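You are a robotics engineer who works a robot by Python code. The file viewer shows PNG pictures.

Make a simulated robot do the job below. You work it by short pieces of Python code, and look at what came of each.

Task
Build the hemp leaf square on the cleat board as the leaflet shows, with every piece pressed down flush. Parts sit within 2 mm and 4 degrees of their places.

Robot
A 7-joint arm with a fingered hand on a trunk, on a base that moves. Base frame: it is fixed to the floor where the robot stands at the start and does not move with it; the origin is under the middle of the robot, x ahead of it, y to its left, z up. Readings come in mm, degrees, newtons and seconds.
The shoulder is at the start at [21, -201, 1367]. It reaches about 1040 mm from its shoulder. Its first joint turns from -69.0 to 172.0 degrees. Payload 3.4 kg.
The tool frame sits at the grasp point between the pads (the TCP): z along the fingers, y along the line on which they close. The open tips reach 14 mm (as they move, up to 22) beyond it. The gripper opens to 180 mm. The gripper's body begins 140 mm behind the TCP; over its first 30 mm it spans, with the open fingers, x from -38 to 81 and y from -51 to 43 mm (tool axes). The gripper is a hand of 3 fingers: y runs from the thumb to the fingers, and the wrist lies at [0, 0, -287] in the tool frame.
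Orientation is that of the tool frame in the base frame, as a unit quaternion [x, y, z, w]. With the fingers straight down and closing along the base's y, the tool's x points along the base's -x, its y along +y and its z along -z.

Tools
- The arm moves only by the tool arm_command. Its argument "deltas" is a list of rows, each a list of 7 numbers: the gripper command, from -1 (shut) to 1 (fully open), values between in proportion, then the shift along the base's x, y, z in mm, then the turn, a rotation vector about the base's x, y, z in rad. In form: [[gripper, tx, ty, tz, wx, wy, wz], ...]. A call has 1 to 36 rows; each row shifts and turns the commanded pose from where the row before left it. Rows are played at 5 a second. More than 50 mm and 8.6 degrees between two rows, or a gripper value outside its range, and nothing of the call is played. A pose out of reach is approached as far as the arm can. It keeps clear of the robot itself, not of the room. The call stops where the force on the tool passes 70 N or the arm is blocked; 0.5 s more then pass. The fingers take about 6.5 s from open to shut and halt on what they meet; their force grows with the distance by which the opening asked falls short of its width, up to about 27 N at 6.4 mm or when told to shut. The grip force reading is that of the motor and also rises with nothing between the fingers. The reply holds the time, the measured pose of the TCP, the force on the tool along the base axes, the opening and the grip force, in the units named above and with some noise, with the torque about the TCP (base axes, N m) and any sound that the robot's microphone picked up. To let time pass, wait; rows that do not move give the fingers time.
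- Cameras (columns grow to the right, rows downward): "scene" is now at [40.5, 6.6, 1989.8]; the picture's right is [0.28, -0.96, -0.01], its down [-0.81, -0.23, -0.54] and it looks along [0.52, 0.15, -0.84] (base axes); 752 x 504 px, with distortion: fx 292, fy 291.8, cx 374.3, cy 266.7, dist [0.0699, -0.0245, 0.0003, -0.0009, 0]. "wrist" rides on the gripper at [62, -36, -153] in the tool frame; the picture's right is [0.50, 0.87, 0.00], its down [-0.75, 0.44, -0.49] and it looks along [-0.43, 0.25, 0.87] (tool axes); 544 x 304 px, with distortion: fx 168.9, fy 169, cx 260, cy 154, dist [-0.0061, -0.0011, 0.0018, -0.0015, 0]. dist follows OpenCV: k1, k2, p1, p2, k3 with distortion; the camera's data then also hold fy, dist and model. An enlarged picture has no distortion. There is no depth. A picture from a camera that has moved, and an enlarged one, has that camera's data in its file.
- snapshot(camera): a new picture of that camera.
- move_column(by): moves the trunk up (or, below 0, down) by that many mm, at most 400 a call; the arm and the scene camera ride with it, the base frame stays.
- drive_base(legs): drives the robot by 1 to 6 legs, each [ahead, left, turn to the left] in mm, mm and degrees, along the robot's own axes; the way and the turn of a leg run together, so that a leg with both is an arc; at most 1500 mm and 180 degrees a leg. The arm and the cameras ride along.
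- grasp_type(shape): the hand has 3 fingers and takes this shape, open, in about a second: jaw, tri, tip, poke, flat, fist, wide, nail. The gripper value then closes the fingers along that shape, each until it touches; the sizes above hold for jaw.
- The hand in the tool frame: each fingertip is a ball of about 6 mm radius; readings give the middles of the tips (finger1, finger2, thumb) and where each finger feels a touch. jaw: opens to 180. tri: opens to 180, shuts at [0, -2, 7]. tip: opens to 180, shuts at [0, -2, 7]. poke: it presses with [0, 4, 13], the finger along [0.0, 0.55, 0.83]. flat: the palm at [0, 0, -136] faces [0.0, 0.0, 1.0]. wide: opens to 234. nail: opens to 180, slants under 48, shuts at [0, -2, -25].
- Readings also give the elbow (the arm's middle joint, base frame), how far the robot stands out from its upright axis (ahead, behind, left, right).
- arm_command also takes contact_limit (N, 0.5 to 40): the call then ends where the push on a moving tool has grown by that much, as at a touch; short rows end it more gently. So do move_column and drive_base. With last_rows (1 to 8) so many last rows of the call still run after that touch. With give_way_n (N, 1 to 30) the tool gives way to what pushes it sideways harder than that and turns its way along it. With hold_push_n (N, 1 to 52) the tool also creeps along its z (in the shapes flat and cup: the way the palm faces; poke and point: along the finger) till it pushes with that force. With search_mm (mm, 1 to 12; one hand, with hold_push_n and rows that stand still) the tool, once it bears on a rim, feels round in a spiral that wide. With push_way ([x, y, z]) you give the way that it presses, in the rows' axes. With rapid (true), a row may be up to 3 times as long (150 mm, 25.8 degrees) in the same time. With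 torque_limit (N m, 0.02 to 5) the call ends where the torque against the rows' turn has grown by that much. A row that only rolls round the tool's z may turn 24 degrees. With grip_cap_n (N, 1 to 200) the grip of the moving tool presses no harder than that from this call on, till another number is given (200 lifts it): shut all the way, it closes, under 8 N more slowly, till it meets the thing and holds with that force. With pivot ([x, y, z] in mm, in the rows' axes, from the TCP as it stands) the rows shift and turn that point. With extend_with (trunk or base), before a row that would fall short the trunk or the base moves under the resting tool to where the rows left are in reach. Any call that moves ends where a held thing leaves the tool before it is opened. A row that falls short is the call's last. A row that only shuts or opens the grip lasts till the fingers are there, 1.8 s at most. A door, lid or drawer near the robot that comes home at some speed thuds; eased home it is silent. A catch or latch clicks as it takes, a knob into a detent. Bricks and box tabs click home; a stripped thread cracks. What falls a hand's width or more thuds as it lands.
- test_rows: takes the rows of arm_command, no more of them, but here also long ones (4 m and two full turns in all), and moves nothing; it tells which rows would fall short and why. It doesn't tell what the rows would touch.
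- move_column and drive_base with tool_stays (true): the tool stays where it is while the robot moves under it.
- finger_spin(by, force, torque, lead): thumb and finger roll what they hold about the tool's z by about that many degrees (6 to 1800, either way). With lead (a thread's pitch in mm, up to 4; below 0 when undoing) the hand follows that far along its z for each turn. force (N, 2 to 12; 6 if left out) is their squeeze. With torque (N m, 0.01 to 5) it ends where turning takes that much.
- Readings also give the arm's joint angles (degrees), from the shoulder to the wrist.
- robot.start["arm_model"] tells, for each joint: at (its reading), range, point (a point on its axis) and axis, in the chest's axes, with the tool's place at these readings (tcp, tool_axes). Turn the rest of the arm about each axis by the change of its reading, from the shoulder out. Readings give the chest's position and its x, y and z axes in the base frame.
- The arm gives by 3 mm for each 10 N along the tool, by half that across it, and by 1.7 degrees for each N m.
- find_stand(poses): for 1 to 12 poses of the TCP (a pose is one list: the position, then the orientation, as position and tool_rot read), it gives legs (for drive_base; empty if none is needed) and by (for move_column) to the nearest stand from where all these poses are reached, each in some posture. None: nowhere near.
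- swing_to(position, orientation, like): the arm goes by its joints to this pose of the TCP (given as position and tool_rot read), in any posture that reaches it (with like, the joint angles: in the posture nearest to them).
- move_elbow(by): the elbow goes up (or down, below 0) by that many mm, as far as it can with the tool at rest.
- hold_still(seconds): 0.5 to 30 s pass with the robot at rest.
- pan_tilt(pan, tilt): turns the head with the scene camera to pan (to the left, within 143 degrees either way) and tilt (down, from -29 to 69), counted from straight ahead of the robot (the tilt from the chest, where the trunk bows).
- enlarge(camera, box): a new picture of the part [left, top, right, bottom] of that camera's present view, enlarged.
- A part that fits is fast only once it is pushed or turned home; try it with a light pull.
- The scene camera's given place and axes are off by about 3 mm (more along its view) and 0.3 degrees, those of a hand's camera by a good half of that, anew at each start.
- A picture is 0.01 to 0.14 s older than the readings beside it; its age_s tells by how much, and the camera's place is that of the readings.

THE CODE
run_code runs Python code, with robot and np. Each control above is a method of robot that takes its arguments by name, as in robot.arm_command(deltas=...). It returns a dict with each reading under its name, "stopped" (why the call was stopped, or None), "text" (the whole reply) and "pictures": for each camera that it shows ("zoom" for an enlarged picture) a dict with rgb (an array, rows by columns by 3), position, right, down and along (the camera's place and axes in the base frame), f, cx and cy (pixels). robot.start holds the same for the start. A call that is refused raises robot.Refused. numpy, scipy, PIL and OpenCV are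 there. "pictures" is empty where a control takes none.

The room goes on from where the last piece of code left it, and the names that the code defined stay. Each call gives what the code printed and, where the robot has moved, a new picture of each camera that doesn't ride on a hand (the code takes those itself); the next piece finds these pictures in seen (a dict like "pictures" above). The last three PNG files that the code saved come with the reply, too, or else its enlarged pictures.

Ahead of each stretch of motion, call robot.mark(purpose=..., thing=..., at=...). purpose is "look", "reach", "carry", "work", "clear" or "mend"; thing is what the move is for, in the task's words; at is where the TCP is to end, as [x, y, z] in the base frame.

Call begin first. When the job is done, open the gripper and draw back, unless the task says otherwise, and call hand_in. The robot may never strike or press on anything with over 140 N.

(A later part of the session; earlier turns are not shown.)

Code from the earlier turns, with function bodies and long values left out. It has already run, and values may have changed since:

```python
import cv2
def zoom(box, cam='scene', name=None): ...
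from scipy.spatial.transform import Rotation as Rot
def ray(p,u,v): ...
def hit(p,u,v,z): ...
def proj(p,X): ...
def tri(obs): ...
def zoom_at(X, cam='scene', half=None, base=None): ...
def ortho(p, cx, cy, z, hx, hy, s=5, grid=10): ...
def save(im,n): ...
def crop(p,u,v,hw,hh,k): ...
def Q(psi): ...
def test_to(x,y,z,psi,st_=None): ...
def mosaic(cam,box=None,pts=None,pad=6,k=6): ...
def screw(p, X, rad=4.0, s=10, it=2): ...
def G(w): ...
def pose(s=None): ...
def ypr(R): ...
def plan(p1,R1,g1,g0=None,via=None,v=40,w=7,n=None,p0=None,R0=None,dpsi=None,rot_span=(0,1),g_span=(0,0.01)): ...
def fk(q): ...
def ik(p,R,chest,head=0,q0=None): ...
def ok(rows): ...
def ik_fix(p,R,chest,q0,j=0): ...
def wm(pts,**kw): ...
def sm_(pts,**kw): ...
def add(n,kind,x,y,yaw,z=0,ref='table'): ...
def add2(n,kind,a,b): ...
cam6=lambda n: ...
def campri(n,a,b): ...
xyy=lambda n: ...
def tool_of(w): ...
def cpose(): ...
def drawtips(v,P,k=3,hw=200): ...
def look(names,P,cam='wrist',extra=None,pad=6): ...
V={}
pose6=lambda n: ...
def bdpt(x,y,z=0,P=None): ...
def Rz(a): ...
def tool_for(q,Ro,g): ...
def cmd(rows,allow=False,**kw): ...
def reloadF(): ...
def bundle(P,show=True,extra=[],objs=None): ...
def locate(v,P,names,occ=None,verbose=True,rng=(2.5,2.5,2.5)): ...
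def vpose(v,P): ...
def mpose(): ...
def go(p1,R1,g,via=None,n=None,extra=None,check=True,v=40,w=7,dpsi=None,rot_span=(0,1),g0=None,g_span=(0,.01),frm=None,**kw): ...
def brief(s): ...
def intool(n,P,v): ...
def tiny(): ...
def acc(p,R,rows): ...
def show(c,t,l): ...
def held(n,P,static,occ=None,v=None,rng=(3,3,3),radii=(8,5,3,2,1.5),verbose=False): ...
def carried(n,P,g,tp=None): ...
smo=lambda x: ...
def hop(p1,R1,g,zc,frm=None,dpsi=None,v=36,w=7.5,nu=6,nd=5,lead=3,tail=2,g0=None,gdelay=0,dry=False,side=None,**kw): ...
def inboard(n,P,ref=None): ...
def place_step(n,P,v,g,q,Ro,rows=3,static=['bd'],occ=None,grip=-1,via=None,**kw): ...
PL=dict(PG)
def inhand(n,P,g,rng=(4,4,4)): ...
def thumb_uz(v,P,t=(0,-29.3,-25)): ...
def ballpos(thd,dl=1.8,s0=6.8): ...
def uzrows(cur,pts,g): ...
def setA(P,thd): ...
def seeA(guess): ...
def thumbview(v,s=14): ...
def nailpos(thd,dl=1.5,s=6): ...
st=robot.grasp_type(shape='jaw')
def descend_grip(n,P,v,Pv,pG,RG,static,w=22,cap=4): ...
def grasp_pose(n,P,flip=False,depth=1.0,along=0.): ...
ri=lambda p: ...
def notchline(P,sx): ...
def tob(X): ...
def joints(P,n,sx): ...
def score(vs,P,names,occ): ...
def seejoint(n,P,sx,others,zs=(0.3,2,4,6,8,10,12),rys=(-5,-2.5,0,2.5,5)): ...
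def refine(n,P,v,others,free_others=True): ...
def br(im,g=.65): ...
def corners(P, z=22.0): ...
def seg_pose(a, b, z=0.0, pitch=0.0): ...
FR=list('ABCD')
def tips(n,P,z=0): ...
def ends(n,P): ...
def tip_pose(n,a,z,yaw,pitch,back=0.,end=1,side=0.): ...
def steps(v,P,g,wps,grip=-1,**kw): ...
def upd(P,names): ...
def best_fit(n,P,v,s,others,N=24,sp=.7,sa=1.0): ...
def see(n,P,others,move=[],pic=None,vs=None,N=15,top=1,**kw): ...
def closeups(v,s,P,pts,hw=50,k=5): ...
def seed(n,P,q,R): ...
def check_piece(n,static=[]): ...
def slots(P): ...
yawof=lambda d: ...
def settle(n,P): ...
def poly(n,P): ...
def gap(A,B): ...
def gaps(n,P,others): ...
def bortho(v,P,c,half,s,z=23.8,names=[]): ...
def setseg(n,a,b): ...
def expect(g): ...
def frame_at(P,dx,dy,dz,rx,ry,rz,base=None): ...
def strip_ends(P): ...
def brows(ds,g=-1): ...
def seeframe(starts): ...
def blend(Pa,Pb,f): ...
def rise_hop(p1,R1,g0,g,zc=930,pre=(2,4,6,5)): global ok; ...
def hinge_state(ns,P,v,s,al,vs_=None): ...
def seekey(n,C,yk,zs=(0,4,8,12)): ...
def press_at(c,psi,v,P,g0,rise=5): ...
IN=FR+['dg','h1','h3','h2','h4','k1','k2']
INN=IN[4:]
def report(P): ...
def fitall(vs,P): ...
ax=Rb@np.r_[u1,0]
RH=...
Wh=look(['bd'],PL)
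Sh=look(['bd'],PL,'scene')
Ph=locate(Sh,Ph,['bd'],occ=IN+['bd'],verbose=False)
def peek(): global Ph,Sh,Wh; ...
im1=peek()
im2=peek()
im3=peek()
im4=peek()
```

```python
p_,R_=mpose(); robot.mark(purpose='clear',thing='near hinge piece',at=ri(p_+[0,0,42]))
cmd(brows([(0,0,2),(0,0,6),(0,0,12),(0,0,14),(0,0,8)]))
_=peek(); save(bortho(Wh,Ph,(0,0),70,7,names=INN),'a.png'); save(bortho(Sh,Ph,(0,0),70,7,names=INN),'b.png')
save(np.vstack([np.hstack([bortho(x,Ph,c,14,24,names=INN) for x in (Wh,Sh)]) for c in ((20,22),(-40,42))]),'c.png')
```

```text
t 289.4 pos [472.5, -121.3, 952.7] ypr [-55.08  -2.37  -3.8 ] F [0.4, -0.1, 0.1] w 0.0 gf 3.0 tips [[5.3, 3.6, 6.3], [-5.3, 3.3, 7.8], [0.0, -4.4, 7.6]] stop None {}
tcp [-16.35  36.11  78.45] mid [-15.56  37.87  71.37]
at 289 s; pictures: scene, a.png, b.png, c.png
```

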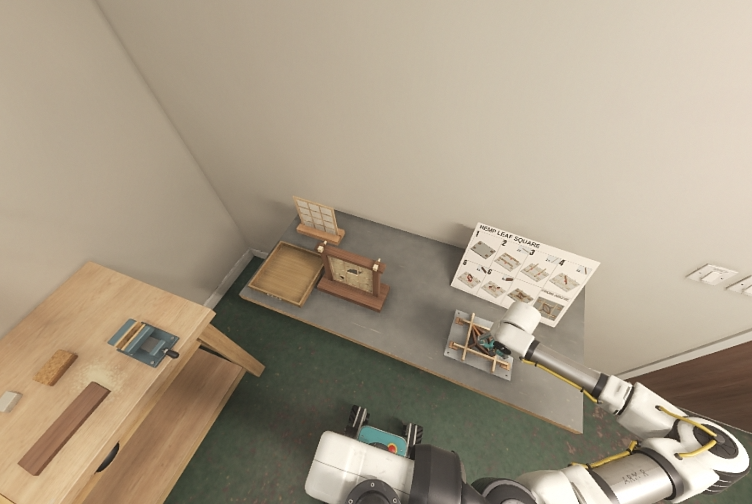

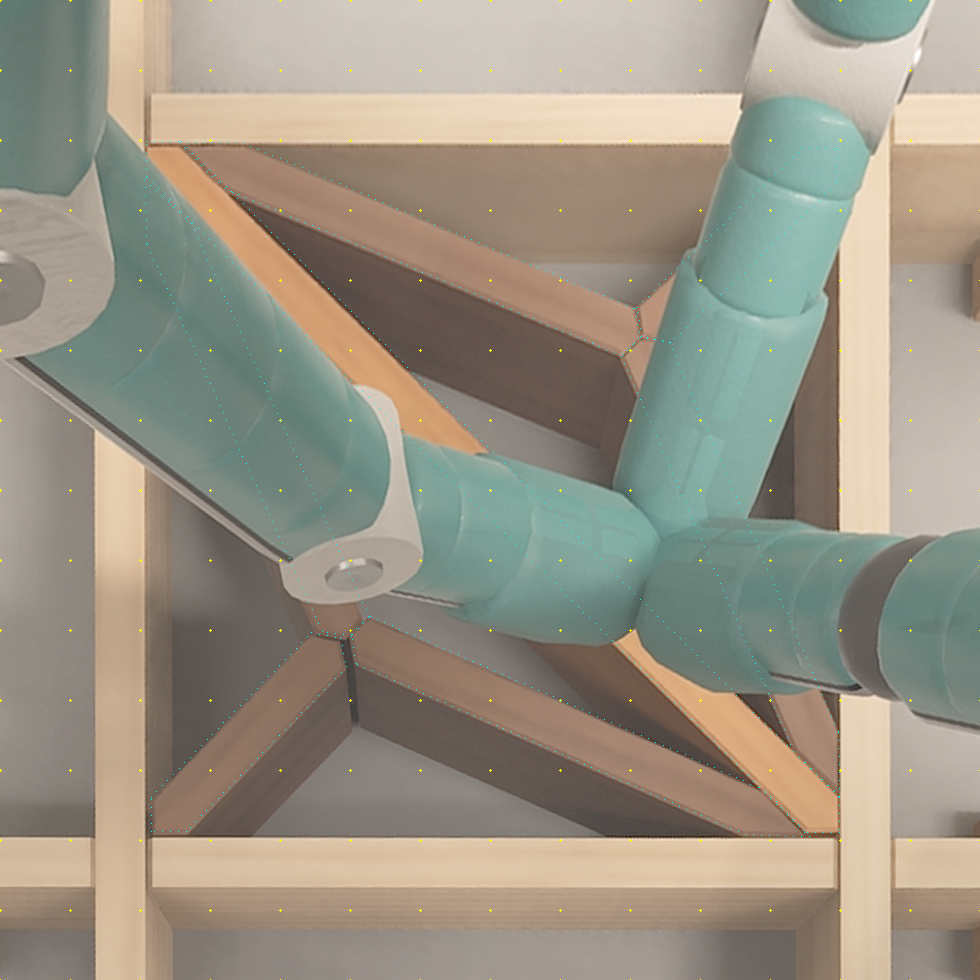

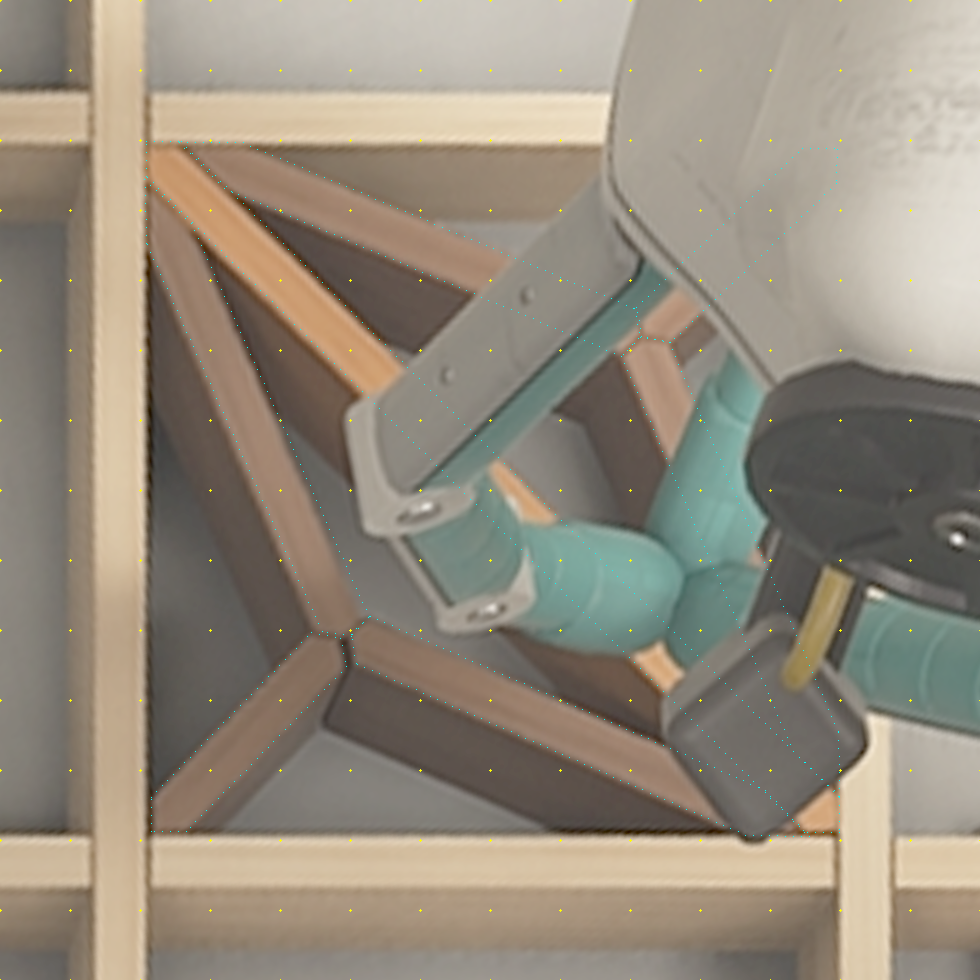

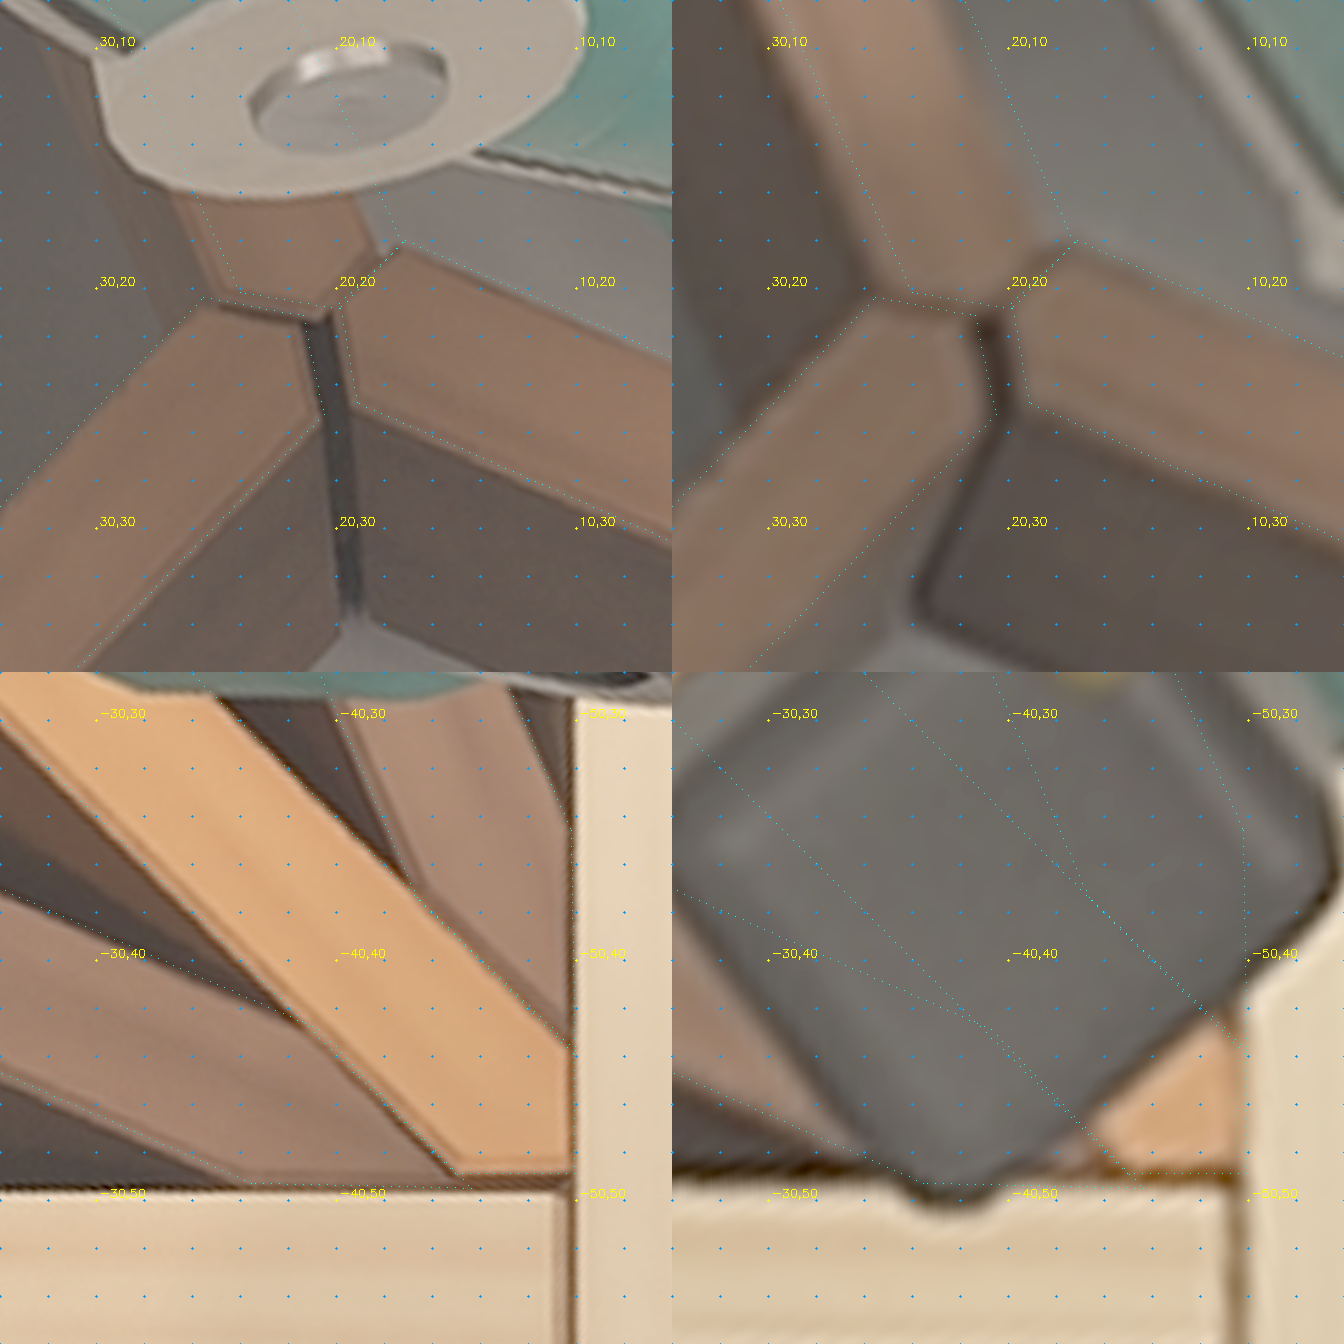

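```python
setseg('h1',(-45.3,49.45),(20.25,20.75)); setseg('h3',(49.3,-44.35),(20.65,21.2))
print([(k,v['st']['width'],v['st'].get('shape')) for k,v in V.items() if 'st' in v and v['st']['width']>30 and k[0]=='W'])
print(robot.start['width'],robot.start['fingertips'])
a=robot.start['pictures']['wrist']['rgb']; b=robot.snapshot(camera='wrist')['pictures']['wrist']['rgb']
save(cv2.resize(np.vstack([a,b]),None,fx=2,fy=2,interpolation=cv2.INTER_CUBIC),'a.png')
print([j['range'] for j in robot.start['arm_model']['joints']] if isinstance(robot.start['arm_model'],dict) and 'joints' in robot.start['arm_model'] else robot.start['arm_model'])
```

```text
[('W8', 30.5, 'jaw'), ('W18', 46.7, 'nail'), ('W19', 46.6, 'nail'), ('W22', 46.8, 'nail'), ('W23', 45.7, 'nail'), ('W24', 47.6, 'nail'), ('W25', 46.0, 'nail'), ('W26', 45.9, 'nail'), ('W27', 46.8, 'nail'), ('W28', 46.5, 'nail')]
180.2 [[83.1, 47.3, 7.4], [-83.8, 47.2, 6.6], [0.7, -96.0, 7.1]]
{'at': [62.24, 109.28, -51.08, 122.73, 103.81, -95.54, -72.89], 'range': [[-66.0, 170.0], [-23.0, 147.0], [-147.0, 147.0], [2.0, 144.0], [-164.0, 164.0], [-115.0, 115.0], [-172.0, 172.0]], 'point': [[19.0, -117.4, 1.3], [19.0, -192.3, 1.8], [-14.7, -301.1, 20.2], [-63.2, -563.3, 70.1], [53.4, -559.7, 89.1], [302.6, -551.9, 113.1], [302.7, -552.6, 58.1]], 'axis': [[0.0, -1.0, 0.0064], [-0.4651, -0.0056, -0.8852], [-0.2923, -0.9429, 0.1595], [-0.1631, 0.2135, 0.9632], [0.9507, 0.2949, 0.0956], [0.2949, -0.9554, 0.0138], [0.0032, -0.0135, -0.9999]], 'slides': [False, False, False, False, False, False, False], 'tcp': [303.5, -555.8, -174.1], 'tool_axes': [[-1.0, -0.0008, -0.0032], [-0.0007, 0.9999, -0.0135], [0.0032, -0.0135, -0.9999]]}
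at 289 s; pictures: a.png
```

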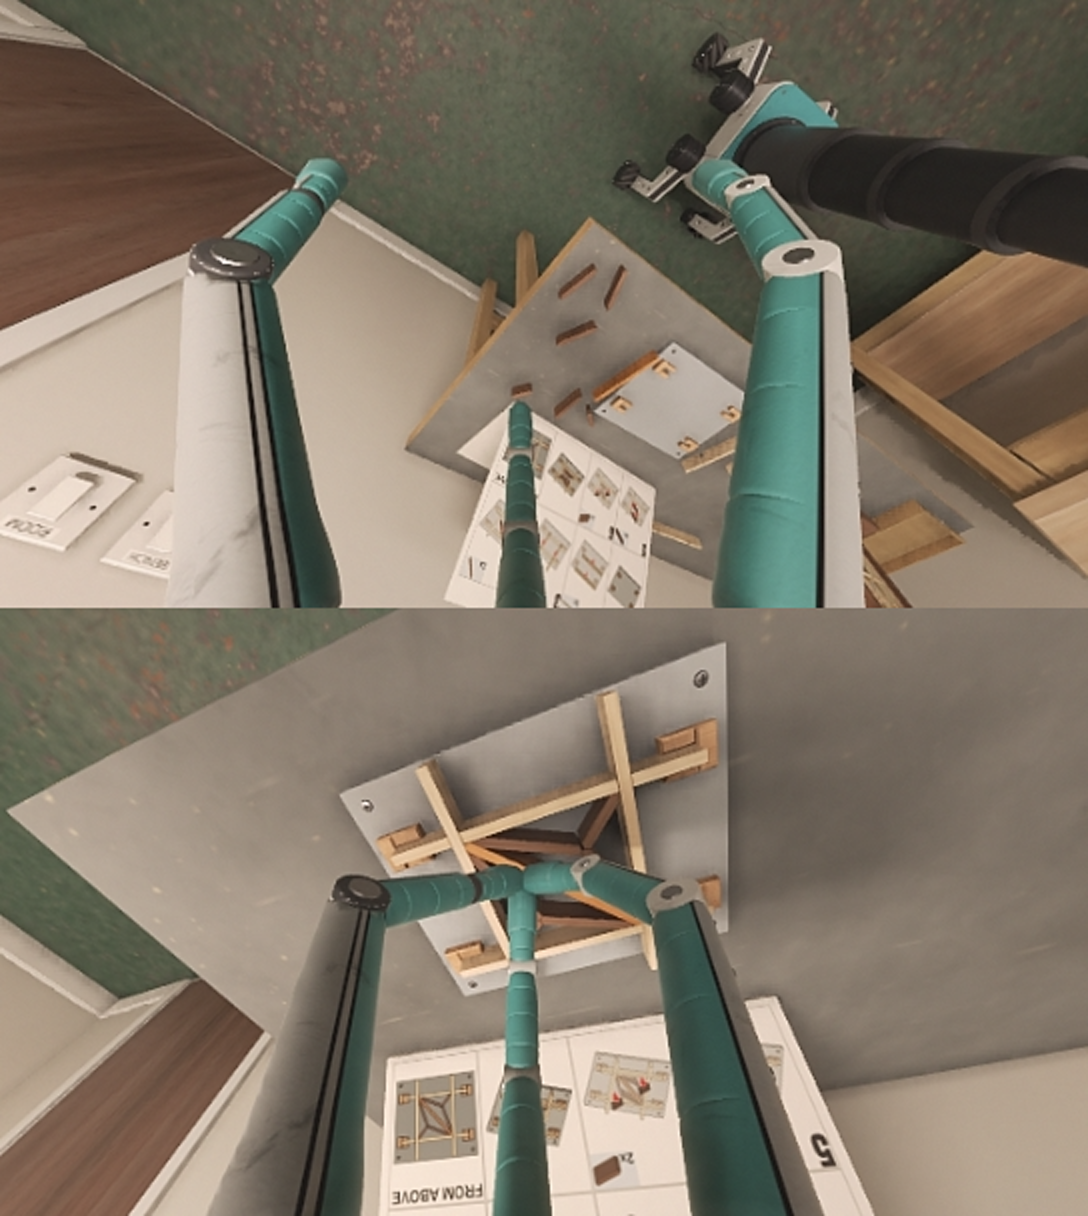

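```python
cp=np.array([62,-36,-153.]); cr=np.array([.5,.866,0]); ca=np.array([-.428,.247,.869]); cd=np.cross(ca,cr)
er=np.array([.866,.5,0]); en=np.array([.5,-.866,0])
def jpos(u,v_,off):
    d=ca+cr*(u-260)/168.9+cd*(v_-154)/169; t=(off-cp@en)/(d@en); X=cp+t*d; return np.array([X@er,X[2]])
for nm,tip,a,b in (('shut',5.5,(293,127),(336,141)),('open',96,(373.5,92),(399.5,128))):
    A,B=jpos(*a,8),jpos(*b,9.5); print(nm,A,B,'slant',np.degrees(np.arctan2(A[0]-tip,7-A[1])),'len',np.hypot(A[0]-tip,7-A[1]),np.linalg.norm(A-B))
for w in (90,120,180):
    r=w/2+6; f2=np.array([-.866*r,.5*r,7]); p=bdpt(11.8,11.8,15)-RH.apply(f2)
    print(w,tob(p),[tob(p+RH.apply(t)) for t in ([.866*r,.5*r,7],[0,-r,7])], ok(plan(p,RH,G(w),p0=mpose()[0],R0=mpose()[1])))
```

```text
shut [ 34.55 -26.31] [ 51.27 -72.7 ] slant 41.09666341993593 len 44.1955514613339 49.31295437077667
open [ 90.58 -36.35] [ 74.56 -84.34] slant -7.127772063390277 len 43.687406503973754 50.59716448771572
90 [28.6  60.39 17.54] [array([78.37, 69.44,  8.04]), array([-5.12, 98.27,  8.68])] True
120 [33.46 74.52 16.24] [array([97.95, 86.39,  5.99]), array([-10.1 , 123.7 ,   6.82])] True
180 [ 43.2  102.78  13.64] [array([137.11, 120.3 ,   1.89]), array([-20.06, 174.56,   3.1 ])] True
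at 289 s; pictures: scene
```

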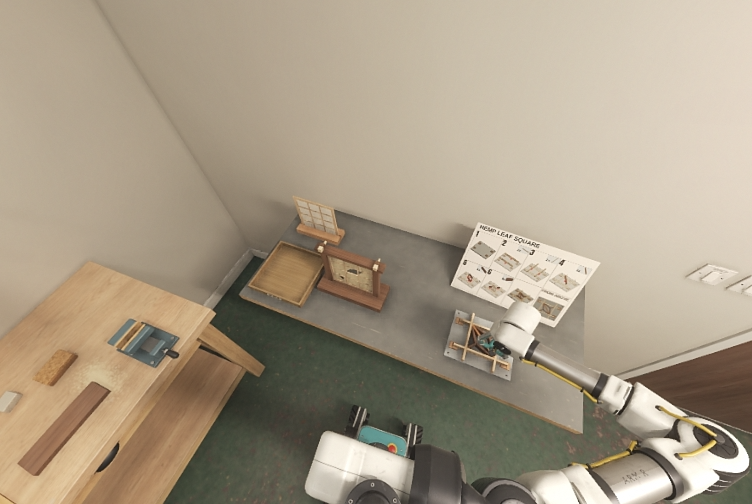

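```python
RN=Rot.from_rotvec(ax*np.radians(3))*Q(-55); wN=120; r=wN/2+6; f2=np.array([-.866*r,.5*r,7])
pN=bdpt(11.5,11.3,35)-RN.apply(f2); print(tob(pN),[tob(pN+RN.apply(t)) for t in ([.866*r,.5*r,7],[0,-r,7])])
robot.mark(purpose='mend',thing='near hinge pieces',at=ri(bdpt(14.8,14.8,15)-RN.apply(f2)))
go(pN,RN,G(wN),n=19,frm=vpose(Wh,Ph))
def peek2(c=(16,16),z=23.8):
    global Wh,Sh,Ph
    Wh=look(['bd'],PL); Ph=locate(Wh,PL,['bd']+FR,occ=IN+['bd'],verbose=False); pp,RR=vpose(Wh,Ph); print('tcp',tob(pp),'f2',tob(pp+RR.apply(f2)),tob(pp+RR.apply(st['fingertips'][1])))
    Sh=look(['bd'],PL,'scene'); Ph=locate(Sh,Ph,['bd']+FR,occ=IN+['bd'],verbose=False)
    return np.hstack([bortho(x,Ph,c,22,16,z=z,names=INN) for x in (Wh,Sh)])
save(peek2(),'a.png'); save(np.hstack([bortho(x,Ph,(12,12),22,16,z=35) for x in (Wh,Sh)]),'b.png')
```

```text
[32.83 73.27 45.43] [array([97.75, 86.12, 40.41]), array([-10.31, 123.41,  39.91])]
t 293.7 pos [439.6, -67.5, 918.2] ypr [-55.08   1.43   2.49] F [-0.2, 0.2, -0.1] w 120.0 gf 0.1 tips [[57.0, 33.3, 7.3], [-56.2, 32.8, 6.9], [-0.4, -65.6, 6.9]] stop None {}
  err [-1.03  1.78 -1.85] [-0.03 -0.07 -0.05] q [85.4, 58.9, -111.9, 125.4, 75.0, -70.4, 33.9]
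tcp [33.84 73.77 44.24] f2 [12.46 11.78 34.  ] [13.05 12.56 34.14]
at 294 s; pictures: scene, a.png, b.png
```

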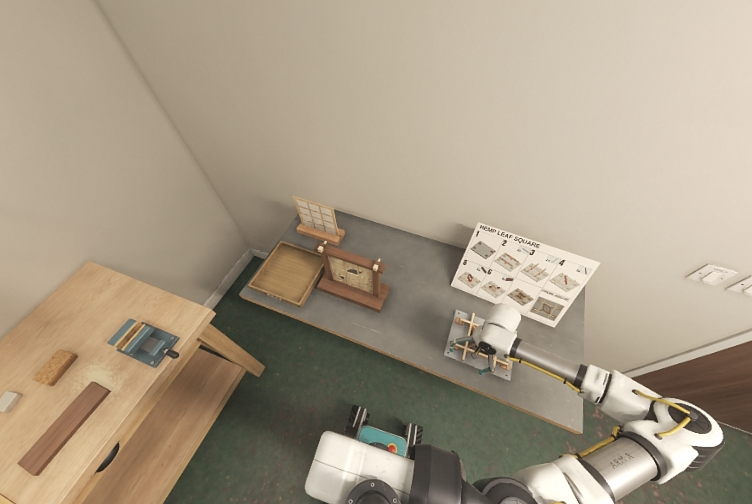

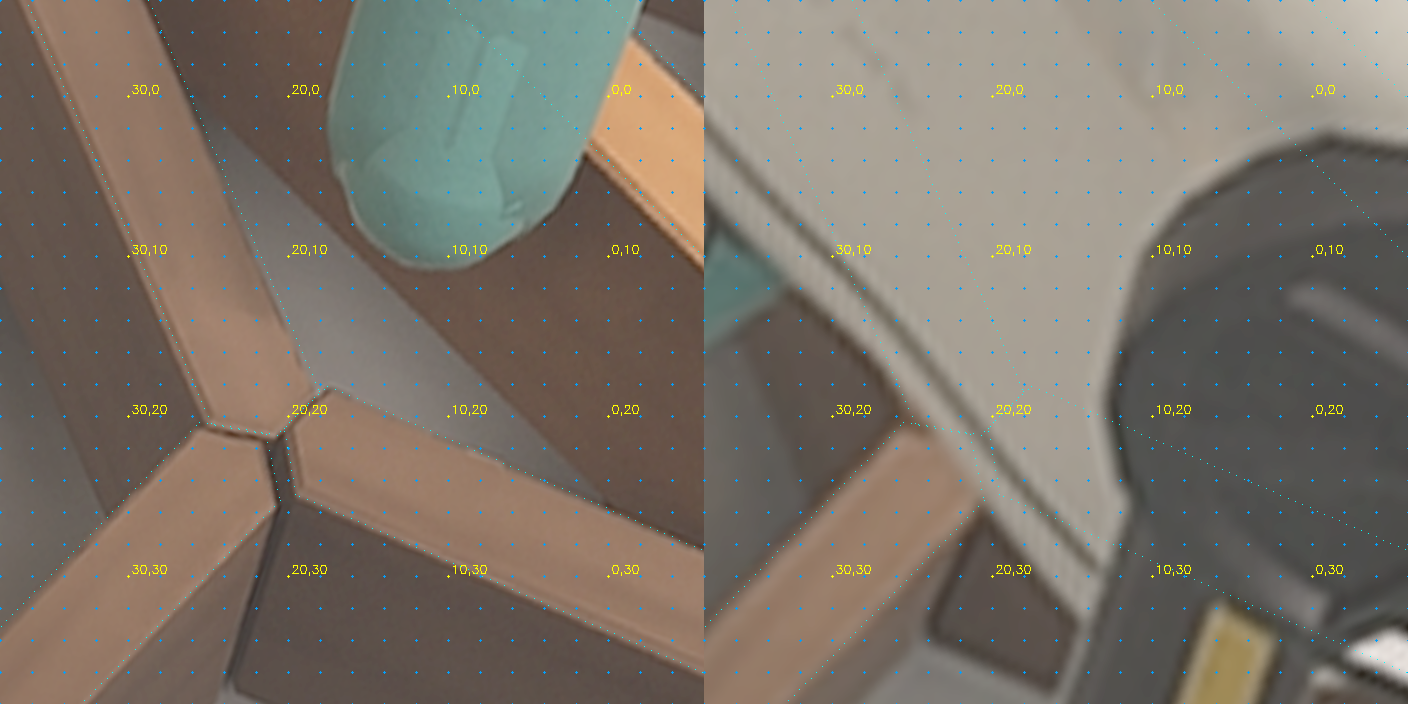

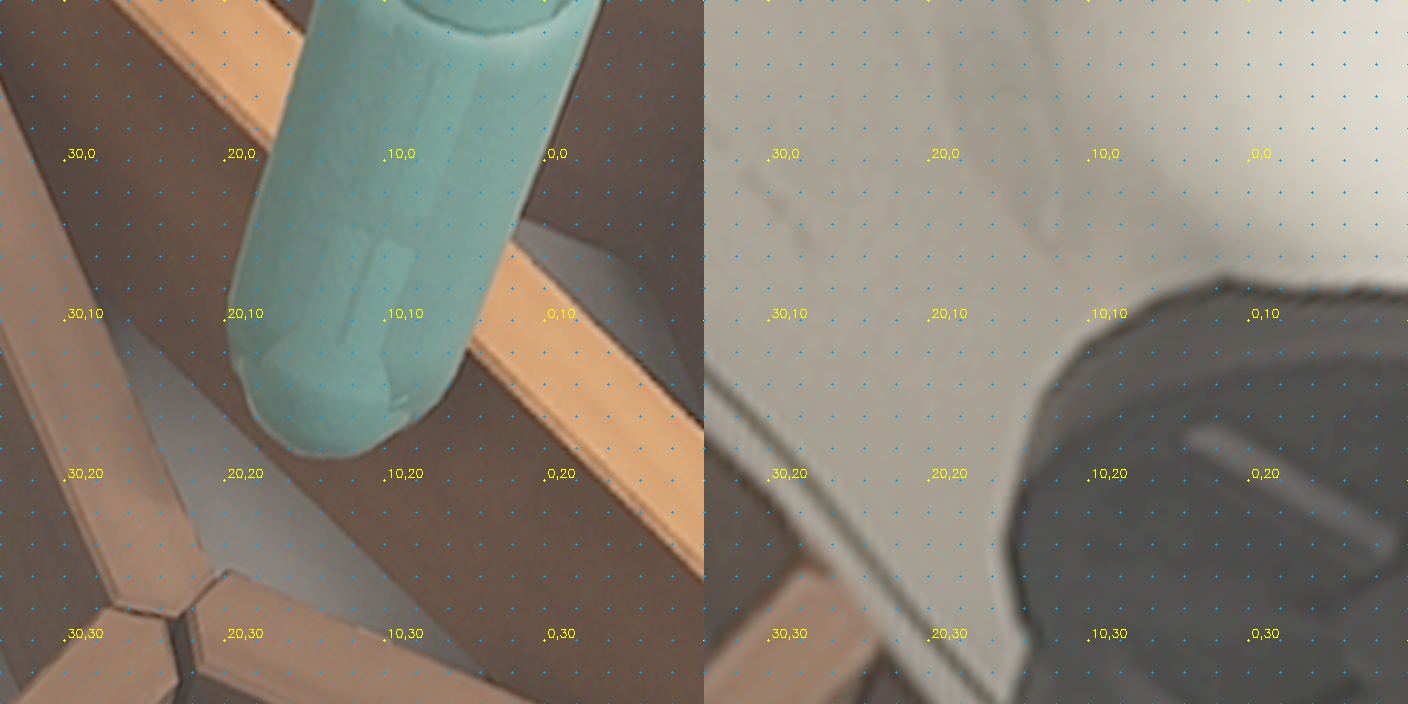

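```python
cmd(brows([(-1,-.6,-3),(-.8,-.5,-5),(0,0,-5),(0,0,-3.5),(.5,.5,-1.5),(1,1,0),(1,1,0),(.7,.7,0),(0,0,0),(0,0,0)],G(wN)),contact_limit=2.5,allow=True)
save(peek2(),'a.png'); save(bortho(Wh,Ph,(0,0),70,7,names=INN),'b.png')
```

```text
t 295.9 pos [439.1, -67.1, 900.0] ypr [-55.08   1.43   2.49] F [0.12, -0.18, -0.34] w 120.0 gf 0.0 tips [[57.0, 33.3, 7.3], [-56.2, 32.8, 6.9], [-0.4, -65.6, 6.9]] stop None {}
tcp [34.74 75.29 27.19] f2 [13.35 13.29 16.97] [13.94 14.07 17.12]
at 296 s; pictures: scene, a.png, b.png
```

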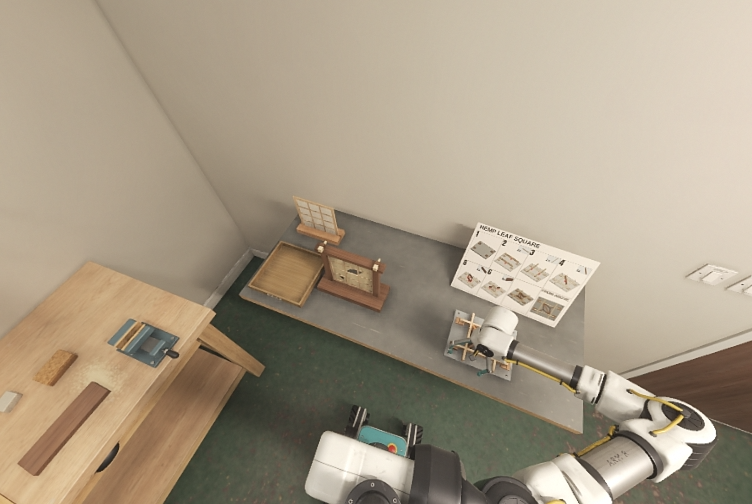

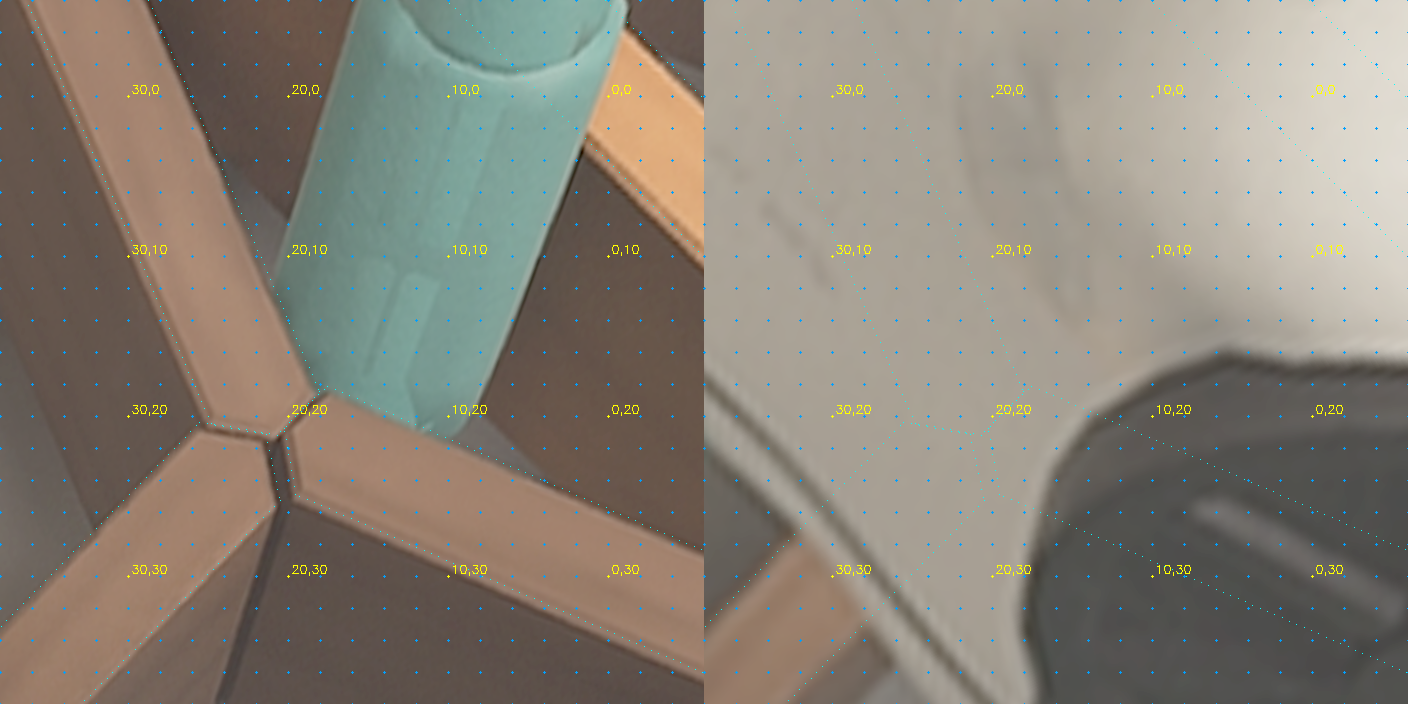

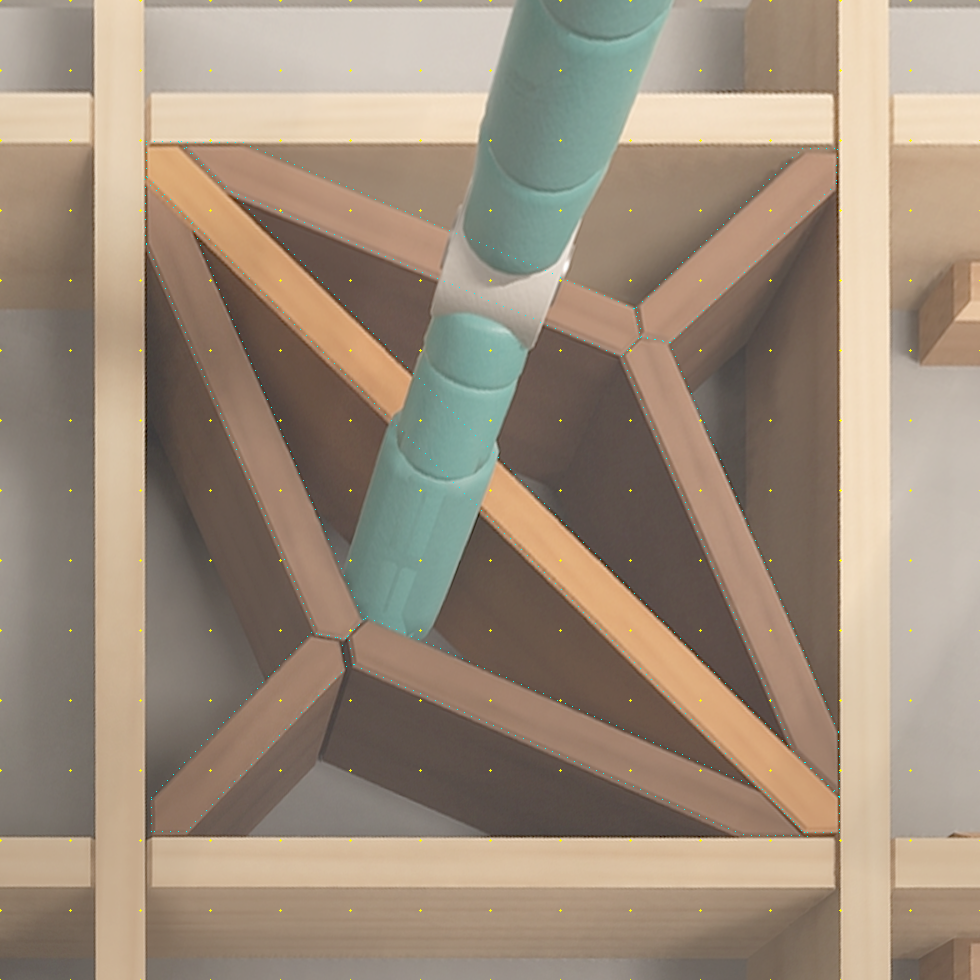

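```python
cmd(brows([(.6,.55,0),(.6,.55,0),(.4,.35,0),(0,0,0),(0,0,0)],G(wN)),contact_limit=2.5,allow=True)
save(peek2()[:,:704],'a.png'); save(bortho(Wh,Ph,(0,0),70,7,names=INN),'b.png')
```

```text
t 297.0 pos [435.6, -64.9, 901.3] ypr [-55.08   1.43   2.49] F [-0.31, -0.25, 0.59] w 120.3 gf 0.2 tips [[57.0, 33.3, 7.3], [-58.0, 32.5, 6.9], [-0.4, -65.6, 6.9]] stop None {}
tcp [36.63 77.64 27.21] f2 [15.25 15.65 17.  ] [14.28 15.47 17.07]
at 297 s; pictures: scene, a.png, b.png
```

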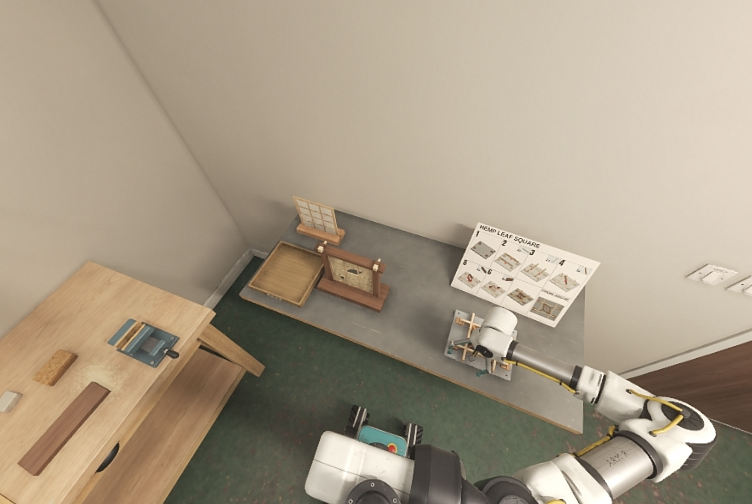

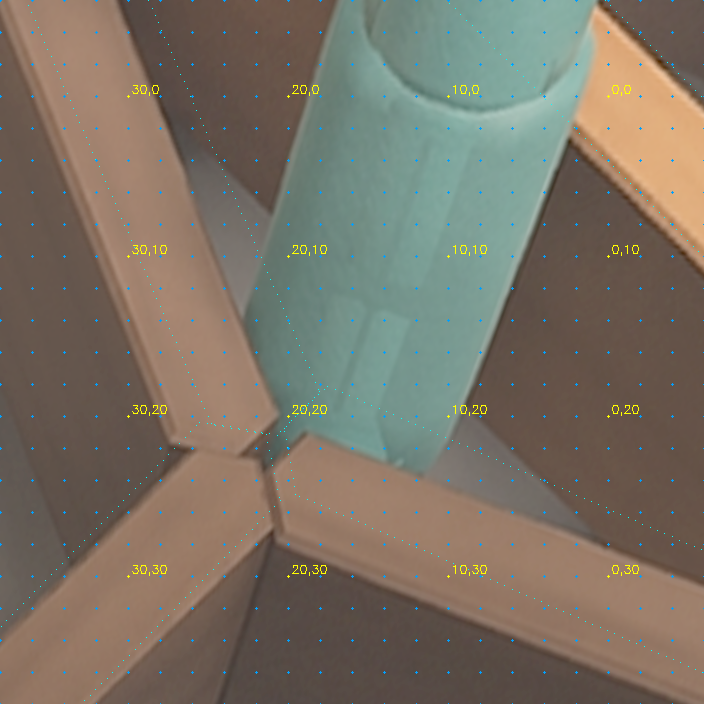

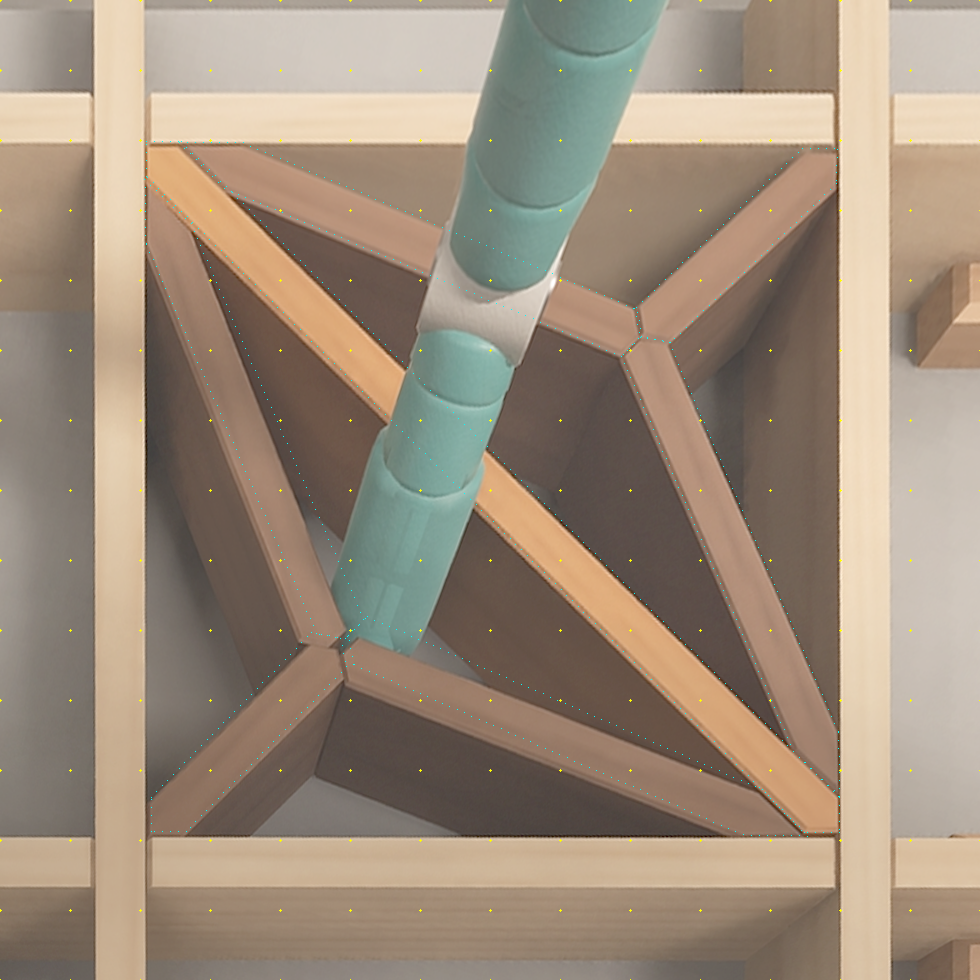

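```python
p_,R_=mpose(); pE=np.array([450,-225,1030.]); robot.mark(purpose='clear',thing='hemp leaf square',at=ri(pE))
pre=brows([(-1.2,-1.3,0),(-1.5,-1.6,.5),(-.7,-.8,3),(0,0,7),(0,0,12),(0,0,16)],G(wN))
p0=p_+np.array(pre)[:,1:4].sum(0)
pts=np.array([p0,p0+[0,0,75],pE]); rows=[]; pp=p0; n=12; RE=Q(-55); rv=(RE*R_.inv()).as_rotvec()/n
for i in range(1,n+1):
    a=np.sin(np.pi/2*i/n); q=(1-a)**2*pts[0]+2*a*(1-a)*pts[1]+a*a*pts[2]; rows.append([1,*(q-pp),*rv]); pp=q
print(np.array(rows)[:,1:4].round(1)); assert ok(pre+rows)
cmd(pre+rows)
setseg('h1',(-45.3,49.45),(21.1,23.2)); setseg('h3',(49.3,-44.2),(22.9,22.4)); setseg('k1',(49.2,49.5),(21.8,22.4))
im=peek2(c=(20,20)); save(im,'a.png'); save(bortho(Wh,Ph,(0,0),70,7,names=INN),'b.png'); save(bortho(Sh,Ph,(0,0),125,4,names=[]),'c.png')
```

```text
[[  0.2  -2.7  18.6]
 [  0.5  -7.9  16.2]
 [  0.9 -12.5  13.8]
 [  1.1 -16.3  11.4]
 [  1.3 -19.    9.1]
 [  1.4 -20.4   7. ]
 [  1.4 -20.4   5.2]
 [  1.3 -19.    3.7]
 [  1.1 -16.3   2.5]
 [  0.9 -12.5   1.5]
 [  0.5  -7.9   0.8]
 [  0.2  -2.7   0.3]]
t 301.1 pos [450.9, -226.5, 1026.8] ypr [-55.03   0.11   0.2 ] F [0.3, 0.4, -0.8] w 180.2 gf 0.0 tips [[83.1, 48.7, 8.1], [-83.1, 47.6, 7.8], [-0.6, -97.1, 7.2]] stop None {}
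tcp [-121.94   47.41  153.66] f2 [-143.4   -14.98  146.45] [-153.39  -43.02  145.56]
at 301 s; pictures: scene, a.png, b.png, c.png
```

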